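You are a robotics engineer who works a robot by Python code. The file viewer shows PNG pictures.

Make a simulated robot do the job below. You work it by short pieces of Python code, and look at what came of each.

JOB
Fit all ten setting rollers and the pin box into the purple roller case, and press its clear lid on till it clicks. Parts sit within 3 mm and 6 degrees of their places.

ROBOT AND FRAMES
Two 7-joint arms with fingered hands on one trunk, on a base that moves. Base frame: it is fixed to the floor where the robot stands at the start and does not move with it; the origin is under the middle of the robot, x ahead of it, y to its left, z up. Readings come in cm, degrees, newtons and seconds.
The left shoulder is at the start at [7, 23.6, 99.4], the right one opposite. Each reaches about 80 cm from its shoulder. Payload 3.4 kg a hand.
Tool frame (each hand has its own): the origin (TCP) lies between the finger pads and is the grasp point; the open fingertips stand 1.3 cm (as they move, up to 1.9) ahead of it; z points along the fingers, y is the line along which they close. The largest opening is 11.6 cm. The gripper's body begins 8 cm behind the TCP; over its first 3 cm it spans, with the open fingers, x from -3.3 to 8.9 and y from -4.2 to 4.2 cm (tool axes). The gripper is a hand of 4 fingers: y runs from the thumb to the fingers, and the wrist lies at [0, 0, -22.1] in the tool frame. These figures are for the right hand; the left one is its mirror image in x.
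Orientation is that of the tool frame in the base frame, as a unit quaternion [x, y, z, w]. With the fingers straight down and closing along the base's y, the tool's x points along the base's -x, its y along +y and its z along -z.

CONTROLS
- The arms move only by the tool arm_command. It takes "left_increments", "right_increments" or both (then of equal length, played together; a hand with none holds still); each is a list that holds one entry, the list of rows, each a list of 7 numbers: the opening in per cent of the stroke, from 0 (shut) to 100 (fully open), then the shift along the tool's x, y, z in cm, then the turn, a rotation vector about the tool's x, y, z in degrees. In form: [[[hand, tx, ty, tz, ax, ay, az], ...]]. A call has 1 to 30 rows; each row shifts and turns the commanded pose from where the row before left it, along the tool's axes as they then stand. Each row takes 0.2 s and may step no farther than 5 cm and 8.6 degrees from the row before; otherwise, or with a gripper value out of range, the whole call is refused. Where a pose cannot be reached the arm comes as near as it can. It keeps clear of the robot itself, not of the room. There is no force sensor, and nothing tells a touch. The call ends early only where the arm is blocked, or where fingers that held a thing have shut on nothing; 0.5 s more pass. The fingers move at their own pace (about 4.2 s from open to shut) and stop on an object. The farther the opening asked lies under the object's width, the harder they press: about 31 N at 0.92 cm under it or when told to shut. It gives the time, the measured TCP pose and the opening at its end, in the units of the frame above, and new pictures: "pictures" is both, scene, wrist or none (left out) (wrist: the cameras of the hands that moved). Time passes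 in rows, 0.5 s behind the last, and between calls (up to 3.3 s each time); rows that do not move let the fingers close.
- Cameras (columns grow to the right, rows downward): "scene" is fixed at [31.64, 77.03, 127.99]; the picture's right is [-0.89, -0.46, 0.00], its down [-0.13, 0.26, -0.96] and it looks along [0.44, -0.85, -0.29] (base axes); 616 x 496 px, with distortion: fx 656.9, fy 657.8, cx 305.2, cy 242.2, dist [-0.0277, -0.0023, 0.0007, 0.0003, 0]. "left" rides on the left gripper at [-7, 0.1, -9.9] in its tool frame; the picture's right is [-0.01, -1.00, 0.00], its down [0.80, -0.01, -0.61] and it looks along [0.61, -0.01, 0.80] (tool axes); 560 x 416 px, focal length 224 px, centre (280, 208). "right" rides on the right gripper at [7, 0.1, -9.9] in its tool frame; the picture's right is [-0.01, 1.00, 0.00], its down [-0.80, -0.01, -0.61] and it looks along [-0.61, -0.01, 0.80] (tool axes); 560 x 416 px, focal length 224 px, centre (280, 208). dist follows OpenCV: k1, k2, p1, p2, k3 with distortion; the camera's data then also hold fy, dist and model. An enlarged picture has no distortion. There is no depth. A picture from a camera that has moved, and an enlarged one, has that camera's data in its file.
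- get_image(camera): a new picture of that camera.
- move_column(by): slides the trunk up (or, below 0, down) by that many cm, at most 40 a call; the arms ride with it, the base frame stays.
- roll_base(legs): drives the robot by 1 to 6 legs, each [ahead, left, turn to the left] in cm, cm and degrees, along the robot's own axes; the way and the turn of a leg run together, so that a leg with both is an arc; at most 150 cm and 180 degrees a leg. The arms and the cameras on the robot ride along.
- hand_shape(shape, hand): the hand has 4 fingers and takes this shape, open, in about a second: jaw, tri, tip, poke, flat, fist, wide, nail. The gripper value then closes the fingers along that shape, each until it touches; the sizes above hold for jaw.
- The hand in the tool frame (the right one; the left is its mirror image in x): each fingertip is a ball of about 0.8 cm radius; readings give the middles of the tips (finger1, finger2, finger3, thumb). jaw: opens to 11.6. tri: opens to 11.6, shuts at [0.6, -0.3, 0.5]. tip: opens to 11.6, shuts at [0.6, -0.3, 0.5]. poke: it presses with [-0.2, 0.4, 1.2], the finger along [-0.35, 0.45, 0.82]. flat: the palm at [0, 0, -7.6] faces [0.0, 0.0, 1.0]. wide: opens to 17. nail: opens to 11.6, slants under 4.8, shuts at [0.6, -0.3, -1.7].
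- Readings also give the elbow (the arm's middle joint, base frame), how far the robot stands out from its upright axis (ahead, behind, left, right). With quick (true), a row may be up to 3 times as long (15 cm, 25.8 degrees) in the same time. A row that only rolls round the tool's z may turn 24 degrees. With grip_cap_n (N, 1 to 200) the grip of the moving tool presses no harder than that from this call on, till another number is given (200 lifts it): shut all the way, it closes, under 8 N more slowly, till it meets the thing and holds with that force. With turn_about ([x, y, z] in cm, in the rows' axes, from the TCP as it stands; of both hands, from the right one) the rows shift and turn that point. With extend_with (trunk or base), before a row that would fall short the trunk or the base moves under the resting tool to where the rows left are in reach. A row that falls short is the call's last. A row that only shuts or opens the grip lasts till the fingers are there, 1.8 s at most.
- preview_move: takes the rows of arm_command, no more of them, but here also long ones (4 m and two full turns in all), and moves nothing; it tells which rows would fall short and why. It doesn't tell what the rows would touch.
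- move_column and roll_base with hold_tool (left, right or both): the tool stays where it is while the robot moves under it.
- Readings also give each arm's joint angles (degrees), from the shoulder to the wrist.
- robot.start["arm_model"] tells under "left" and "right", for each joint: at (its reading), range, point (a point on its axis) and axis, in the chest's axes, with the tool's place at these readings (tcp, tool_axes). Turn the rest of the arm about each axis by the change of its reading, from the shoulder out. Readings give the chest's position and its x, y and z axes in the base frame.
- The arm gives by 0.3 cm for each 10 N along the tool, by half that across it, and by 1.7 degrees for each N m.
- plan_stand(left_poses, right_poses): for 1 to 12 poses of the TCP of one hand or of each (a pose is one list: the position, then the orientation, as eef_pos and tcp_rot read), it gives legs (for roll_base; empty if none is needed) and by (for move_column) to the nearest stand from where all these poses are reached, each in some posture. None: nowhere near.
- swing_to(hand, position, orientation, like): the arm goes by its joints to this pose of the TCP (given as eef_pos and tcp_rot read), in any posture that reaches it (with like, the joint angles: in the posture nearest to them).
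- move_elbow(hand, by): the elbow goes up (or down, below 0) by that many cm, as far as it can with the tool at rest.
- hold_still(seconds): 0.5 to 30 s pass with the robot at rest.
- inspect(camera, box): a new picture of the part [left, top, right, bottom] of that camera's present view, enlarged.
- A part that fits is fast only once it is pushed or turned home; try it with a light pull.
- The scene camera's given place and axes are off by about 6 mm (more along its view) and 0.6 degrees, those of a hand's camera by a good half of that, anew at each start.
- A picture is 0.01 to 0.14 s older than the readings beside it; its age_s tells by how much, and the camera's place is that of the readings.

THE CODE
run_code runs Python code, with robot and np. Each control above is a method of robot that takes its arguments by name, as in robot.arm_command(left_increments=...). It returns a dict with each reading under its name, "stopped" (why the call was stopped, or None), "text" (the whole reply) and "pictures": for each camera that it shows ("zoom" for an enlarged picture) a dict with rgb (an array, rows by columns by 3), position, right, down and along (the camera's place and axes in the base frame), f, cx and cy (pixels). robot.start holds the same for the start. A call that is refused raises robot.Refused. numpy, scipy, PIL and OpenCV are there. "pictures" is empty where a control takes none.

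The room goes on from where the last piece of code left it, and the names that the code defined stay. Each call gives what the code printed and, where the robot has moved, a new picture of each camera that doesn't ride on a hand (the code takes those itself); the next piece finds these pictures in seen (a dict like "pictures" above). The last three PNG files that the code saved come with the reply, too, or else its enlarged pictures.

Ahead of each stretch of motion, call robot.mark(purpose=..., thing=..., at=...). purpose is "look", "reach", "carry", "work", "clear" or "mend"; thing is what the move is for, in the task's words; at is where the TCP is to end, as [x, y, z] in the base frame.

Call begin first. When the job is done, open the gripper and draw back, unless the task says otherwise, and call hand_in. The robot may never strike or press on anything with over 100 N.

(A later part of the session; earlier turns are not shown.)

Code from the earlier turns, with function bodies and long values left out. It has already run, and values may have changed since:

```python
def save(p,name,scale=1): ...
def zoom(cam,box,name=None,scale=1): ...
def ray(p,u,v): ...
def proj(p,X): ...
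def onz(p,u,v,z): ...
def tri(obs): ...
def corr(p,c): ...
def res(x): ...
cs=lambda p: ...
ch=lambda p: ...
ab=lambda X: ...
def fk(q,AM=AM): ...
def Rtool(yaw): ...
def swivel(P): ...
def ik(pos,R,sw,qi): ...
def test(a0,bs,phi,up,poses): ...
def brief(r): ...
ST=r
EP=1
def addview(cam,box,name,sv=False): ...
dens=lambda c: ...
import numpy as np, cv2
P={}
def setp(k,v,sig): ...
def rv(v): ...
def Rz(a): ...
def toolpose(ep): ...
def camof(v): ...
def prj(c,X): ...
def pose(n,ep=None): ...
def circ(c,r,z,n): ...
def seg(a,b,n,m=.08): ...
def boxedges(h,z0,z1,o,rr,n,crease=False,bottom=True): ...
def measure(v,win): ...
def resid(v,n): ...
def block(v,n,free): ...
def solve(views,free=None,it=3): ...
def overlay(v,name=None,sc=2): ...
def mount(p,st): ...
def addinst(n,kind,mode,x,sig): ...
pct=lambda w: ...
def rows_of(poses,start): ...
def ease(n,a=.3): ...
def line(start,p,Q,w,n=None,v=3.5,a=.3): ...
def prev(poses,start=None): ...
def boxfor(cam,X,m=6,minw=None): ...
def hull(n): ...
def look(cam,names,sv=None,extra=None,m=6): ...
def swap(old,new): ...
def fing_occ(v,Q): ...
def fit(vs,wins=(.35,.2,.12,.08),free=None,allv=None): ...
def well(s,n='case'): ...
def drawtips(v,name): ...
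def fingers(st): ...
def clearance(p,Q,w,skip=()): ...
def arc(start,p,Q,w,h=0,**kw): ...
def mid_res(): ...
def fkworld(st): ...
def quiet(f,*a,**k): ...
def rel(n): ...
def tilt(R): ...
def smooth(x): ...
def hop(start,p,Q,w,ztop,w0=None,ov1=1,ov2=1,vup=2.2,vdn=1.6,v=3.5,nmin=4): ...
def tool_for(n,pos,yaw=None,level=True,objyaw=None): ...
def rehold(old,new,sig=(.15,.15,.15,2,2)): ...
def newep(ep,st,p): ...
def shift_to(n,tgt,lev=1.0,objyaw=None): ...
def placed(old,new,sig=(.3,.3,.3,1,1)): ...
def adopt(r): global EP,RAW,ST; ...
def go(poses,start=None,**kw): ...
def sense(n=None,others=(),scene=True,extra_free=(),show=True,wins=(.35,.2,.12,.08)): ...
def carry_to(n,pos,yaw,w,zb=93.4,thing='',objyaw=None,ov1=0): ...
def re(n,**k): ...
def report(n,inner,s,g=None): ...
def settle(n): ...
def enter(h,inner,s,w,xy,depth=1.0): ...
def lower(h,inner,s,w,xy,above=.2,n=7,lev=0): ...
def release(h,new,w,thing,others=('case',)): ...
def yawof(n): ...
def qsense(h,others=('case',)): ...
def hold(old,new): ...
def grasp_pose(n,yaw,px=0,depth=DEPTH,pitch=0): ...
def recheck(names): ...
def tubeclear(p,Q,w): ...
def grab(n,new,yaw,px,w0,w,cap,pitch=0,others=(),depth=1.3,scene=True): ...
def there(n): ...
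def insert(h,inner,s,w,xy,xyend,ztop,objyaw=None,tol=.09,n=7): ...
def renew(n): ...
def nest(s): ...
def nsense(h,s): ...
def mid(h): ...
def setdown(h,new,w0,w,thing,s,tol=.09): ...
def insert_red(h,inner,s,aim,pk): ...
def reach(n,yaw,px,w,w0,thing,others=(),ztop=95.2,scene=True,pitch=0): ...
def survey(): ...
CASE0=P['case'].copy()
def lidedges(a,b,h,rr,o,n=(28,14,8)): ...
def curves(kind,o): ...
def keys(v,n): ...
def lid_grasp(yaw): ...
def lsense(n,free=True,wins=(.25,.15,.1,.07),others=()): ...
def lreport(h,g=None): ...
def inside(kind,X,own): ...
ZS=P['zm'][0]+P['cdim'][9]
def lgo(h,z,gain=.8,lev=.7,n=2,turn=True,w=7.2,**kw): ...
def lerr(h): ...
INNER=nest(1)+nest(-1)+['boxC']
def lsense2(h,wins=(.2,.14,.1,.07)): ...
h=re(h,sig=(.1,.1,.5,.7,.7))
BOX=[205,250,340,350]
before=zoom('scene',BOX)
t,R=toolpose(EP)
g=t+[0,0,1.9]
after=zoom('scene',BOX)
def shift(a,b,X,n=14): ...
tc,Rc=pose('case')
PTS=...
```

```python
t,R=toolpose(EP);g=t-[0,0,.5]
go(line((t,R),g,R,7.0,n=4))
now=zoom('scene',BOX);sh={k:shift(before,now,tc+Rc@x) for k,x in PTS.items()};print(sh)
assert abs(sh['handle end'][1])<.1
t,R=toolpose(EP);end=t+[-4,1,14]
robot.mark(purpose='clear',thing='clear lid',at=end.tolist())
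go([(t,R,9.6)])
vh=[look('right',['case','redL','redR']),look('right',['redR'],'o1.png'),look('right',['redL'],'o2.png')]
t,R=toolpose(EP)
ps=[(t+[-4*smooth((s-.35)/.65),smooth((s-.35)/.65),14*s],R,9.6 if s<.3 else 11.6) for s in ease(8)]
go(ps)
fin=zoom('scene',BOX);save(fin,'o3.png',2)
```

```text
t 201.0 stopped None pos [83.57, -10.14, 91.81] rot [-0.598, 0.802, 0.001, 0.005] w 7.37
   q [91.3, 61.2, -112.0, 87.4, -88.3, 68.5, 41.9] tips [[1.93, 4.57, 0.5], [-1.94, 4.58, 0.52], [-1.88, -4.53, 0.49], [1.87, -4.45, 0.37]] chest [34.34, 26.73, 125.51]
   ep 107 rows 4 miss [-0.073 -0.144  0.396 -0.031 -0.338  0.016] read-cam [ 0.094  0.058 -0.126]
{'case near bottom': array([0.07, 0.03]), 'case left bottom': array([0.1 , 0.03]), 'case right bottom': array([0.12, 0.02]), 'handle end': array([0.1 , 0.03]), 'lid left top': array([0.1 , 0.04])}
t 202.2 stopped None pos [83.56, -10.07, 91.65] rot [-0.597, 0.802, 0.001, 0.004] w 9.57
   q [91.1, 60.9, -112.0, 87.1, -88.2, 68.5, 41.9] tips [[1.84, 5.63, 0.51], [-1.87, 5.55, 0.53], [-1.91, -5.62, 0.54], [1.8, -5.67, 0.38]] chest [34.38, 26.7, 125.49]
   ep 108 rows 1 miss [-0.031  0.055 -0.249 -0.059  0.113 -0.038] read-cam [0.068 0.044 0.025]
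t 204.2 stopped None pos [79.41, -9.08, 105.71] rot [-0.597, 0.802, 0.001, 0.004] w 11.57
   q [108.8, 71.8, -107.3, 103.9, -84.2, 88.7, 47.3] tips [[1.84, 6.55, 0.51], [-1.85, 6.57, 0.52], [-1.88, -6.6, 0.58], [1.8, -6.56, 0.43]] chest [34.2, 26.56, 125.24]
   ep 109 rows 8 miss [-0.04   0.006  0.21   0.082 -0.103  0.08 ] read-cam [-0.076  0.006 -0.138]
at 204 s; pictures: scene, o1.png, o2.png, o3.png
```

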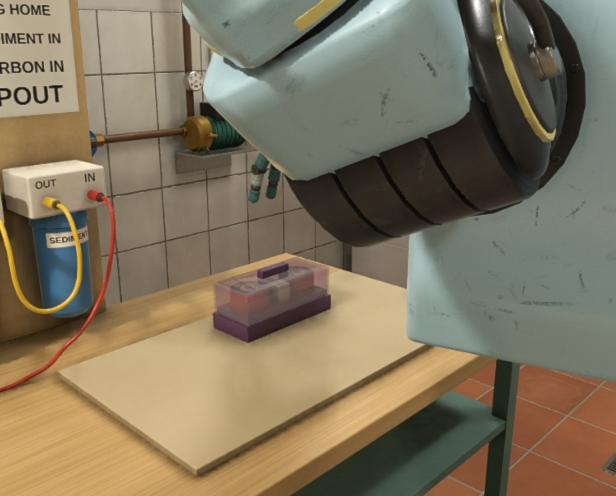

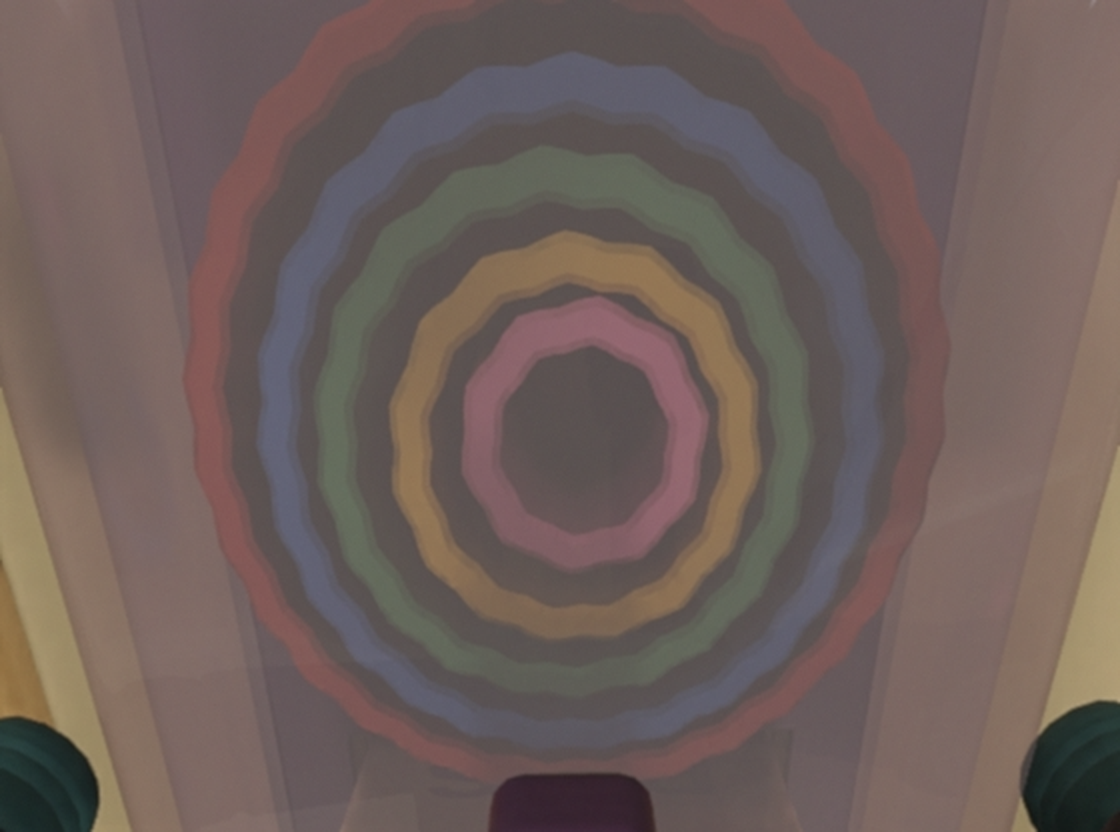

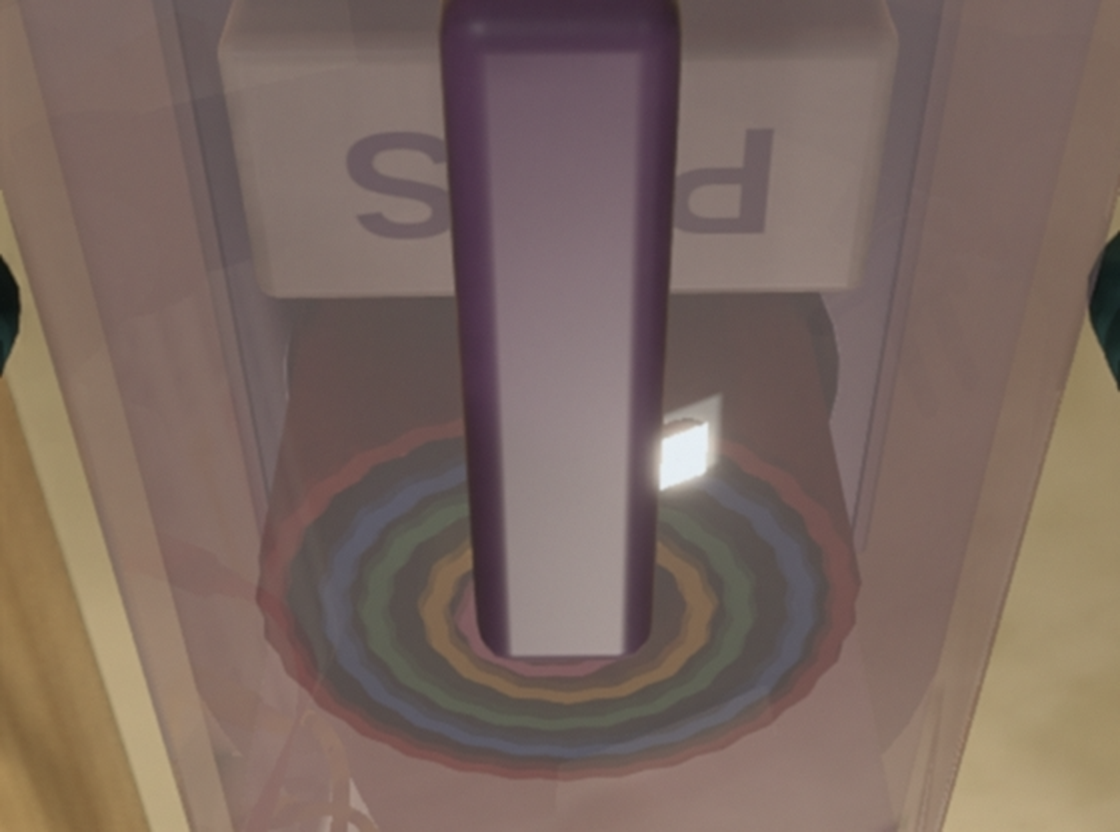

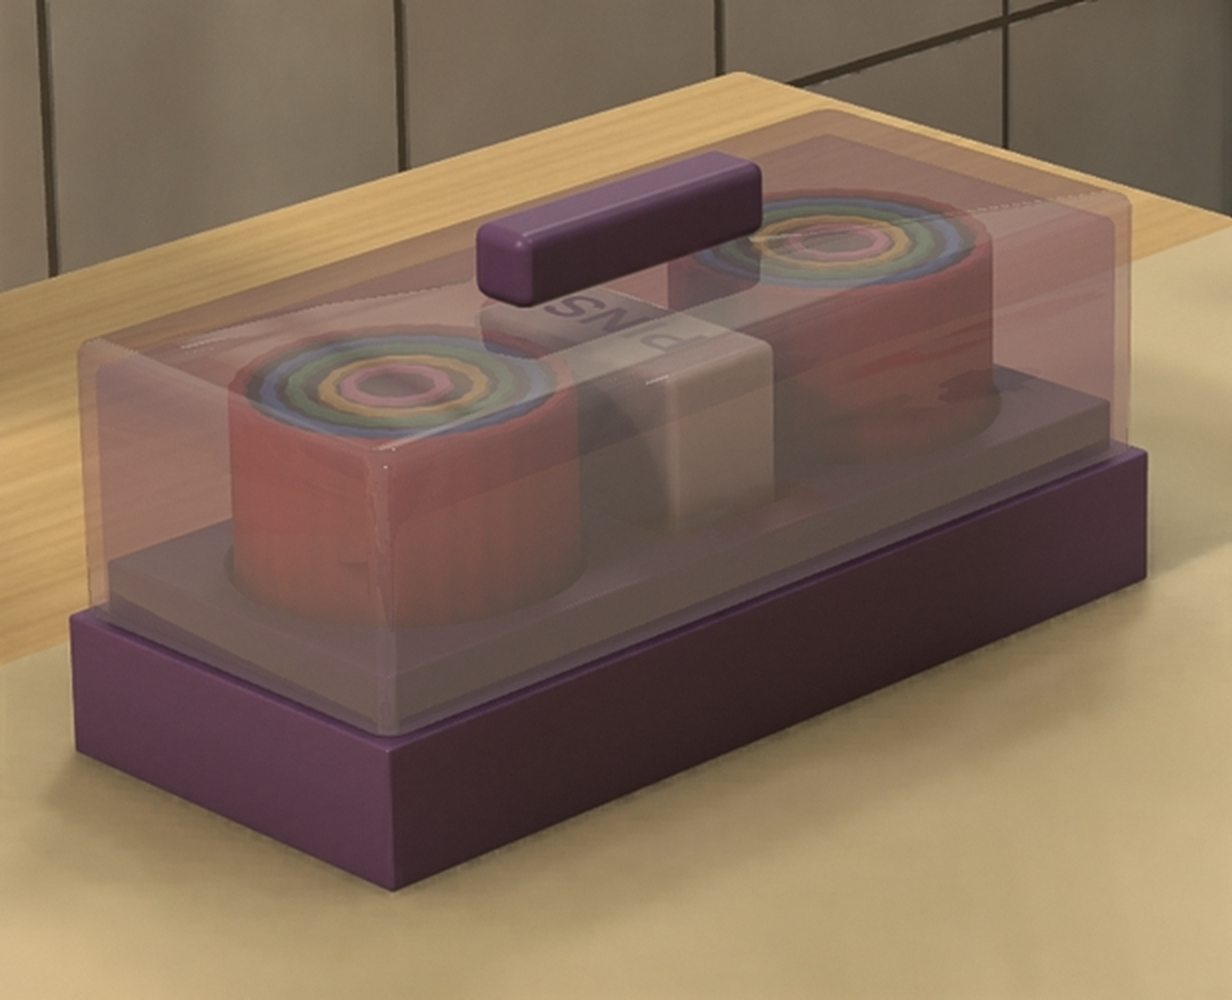

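```python
r = robot.get_image(camera='scene')
from PIL import Image
Image.fromarray(r['pictures']['scene']['rgb']).save('final_scene.png')
try:
    print(BOX)
    z = robot.inspect(camera='scene', box=list(BOX))
    Image.fromarray(z['pictures']['zoom']['rgb']).save('final_zoom.png')
except Exception as e:
    print('err', e)
r2 = robot.get_image(camera='right')
Image.fromarray(r2['pictures']['right']['rgb']).save('final_right.png')
print(r2['text'][:800])
```

```text
[205, 250, 340, 350]
taken
at 204 s; pictures: final_scene.png, final_zoom.png, final_right.png
```

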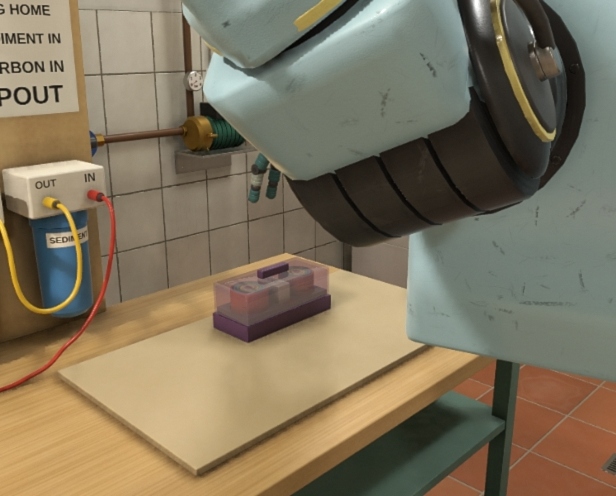

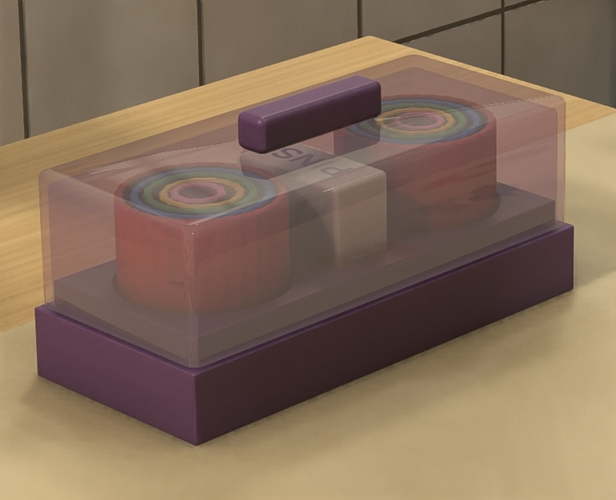

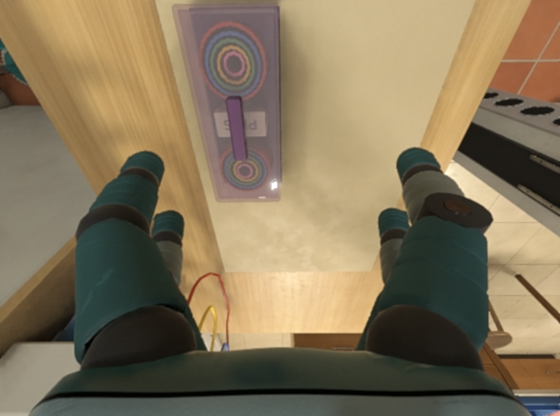

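Request:
hand_in()

```text
Handed in.
```

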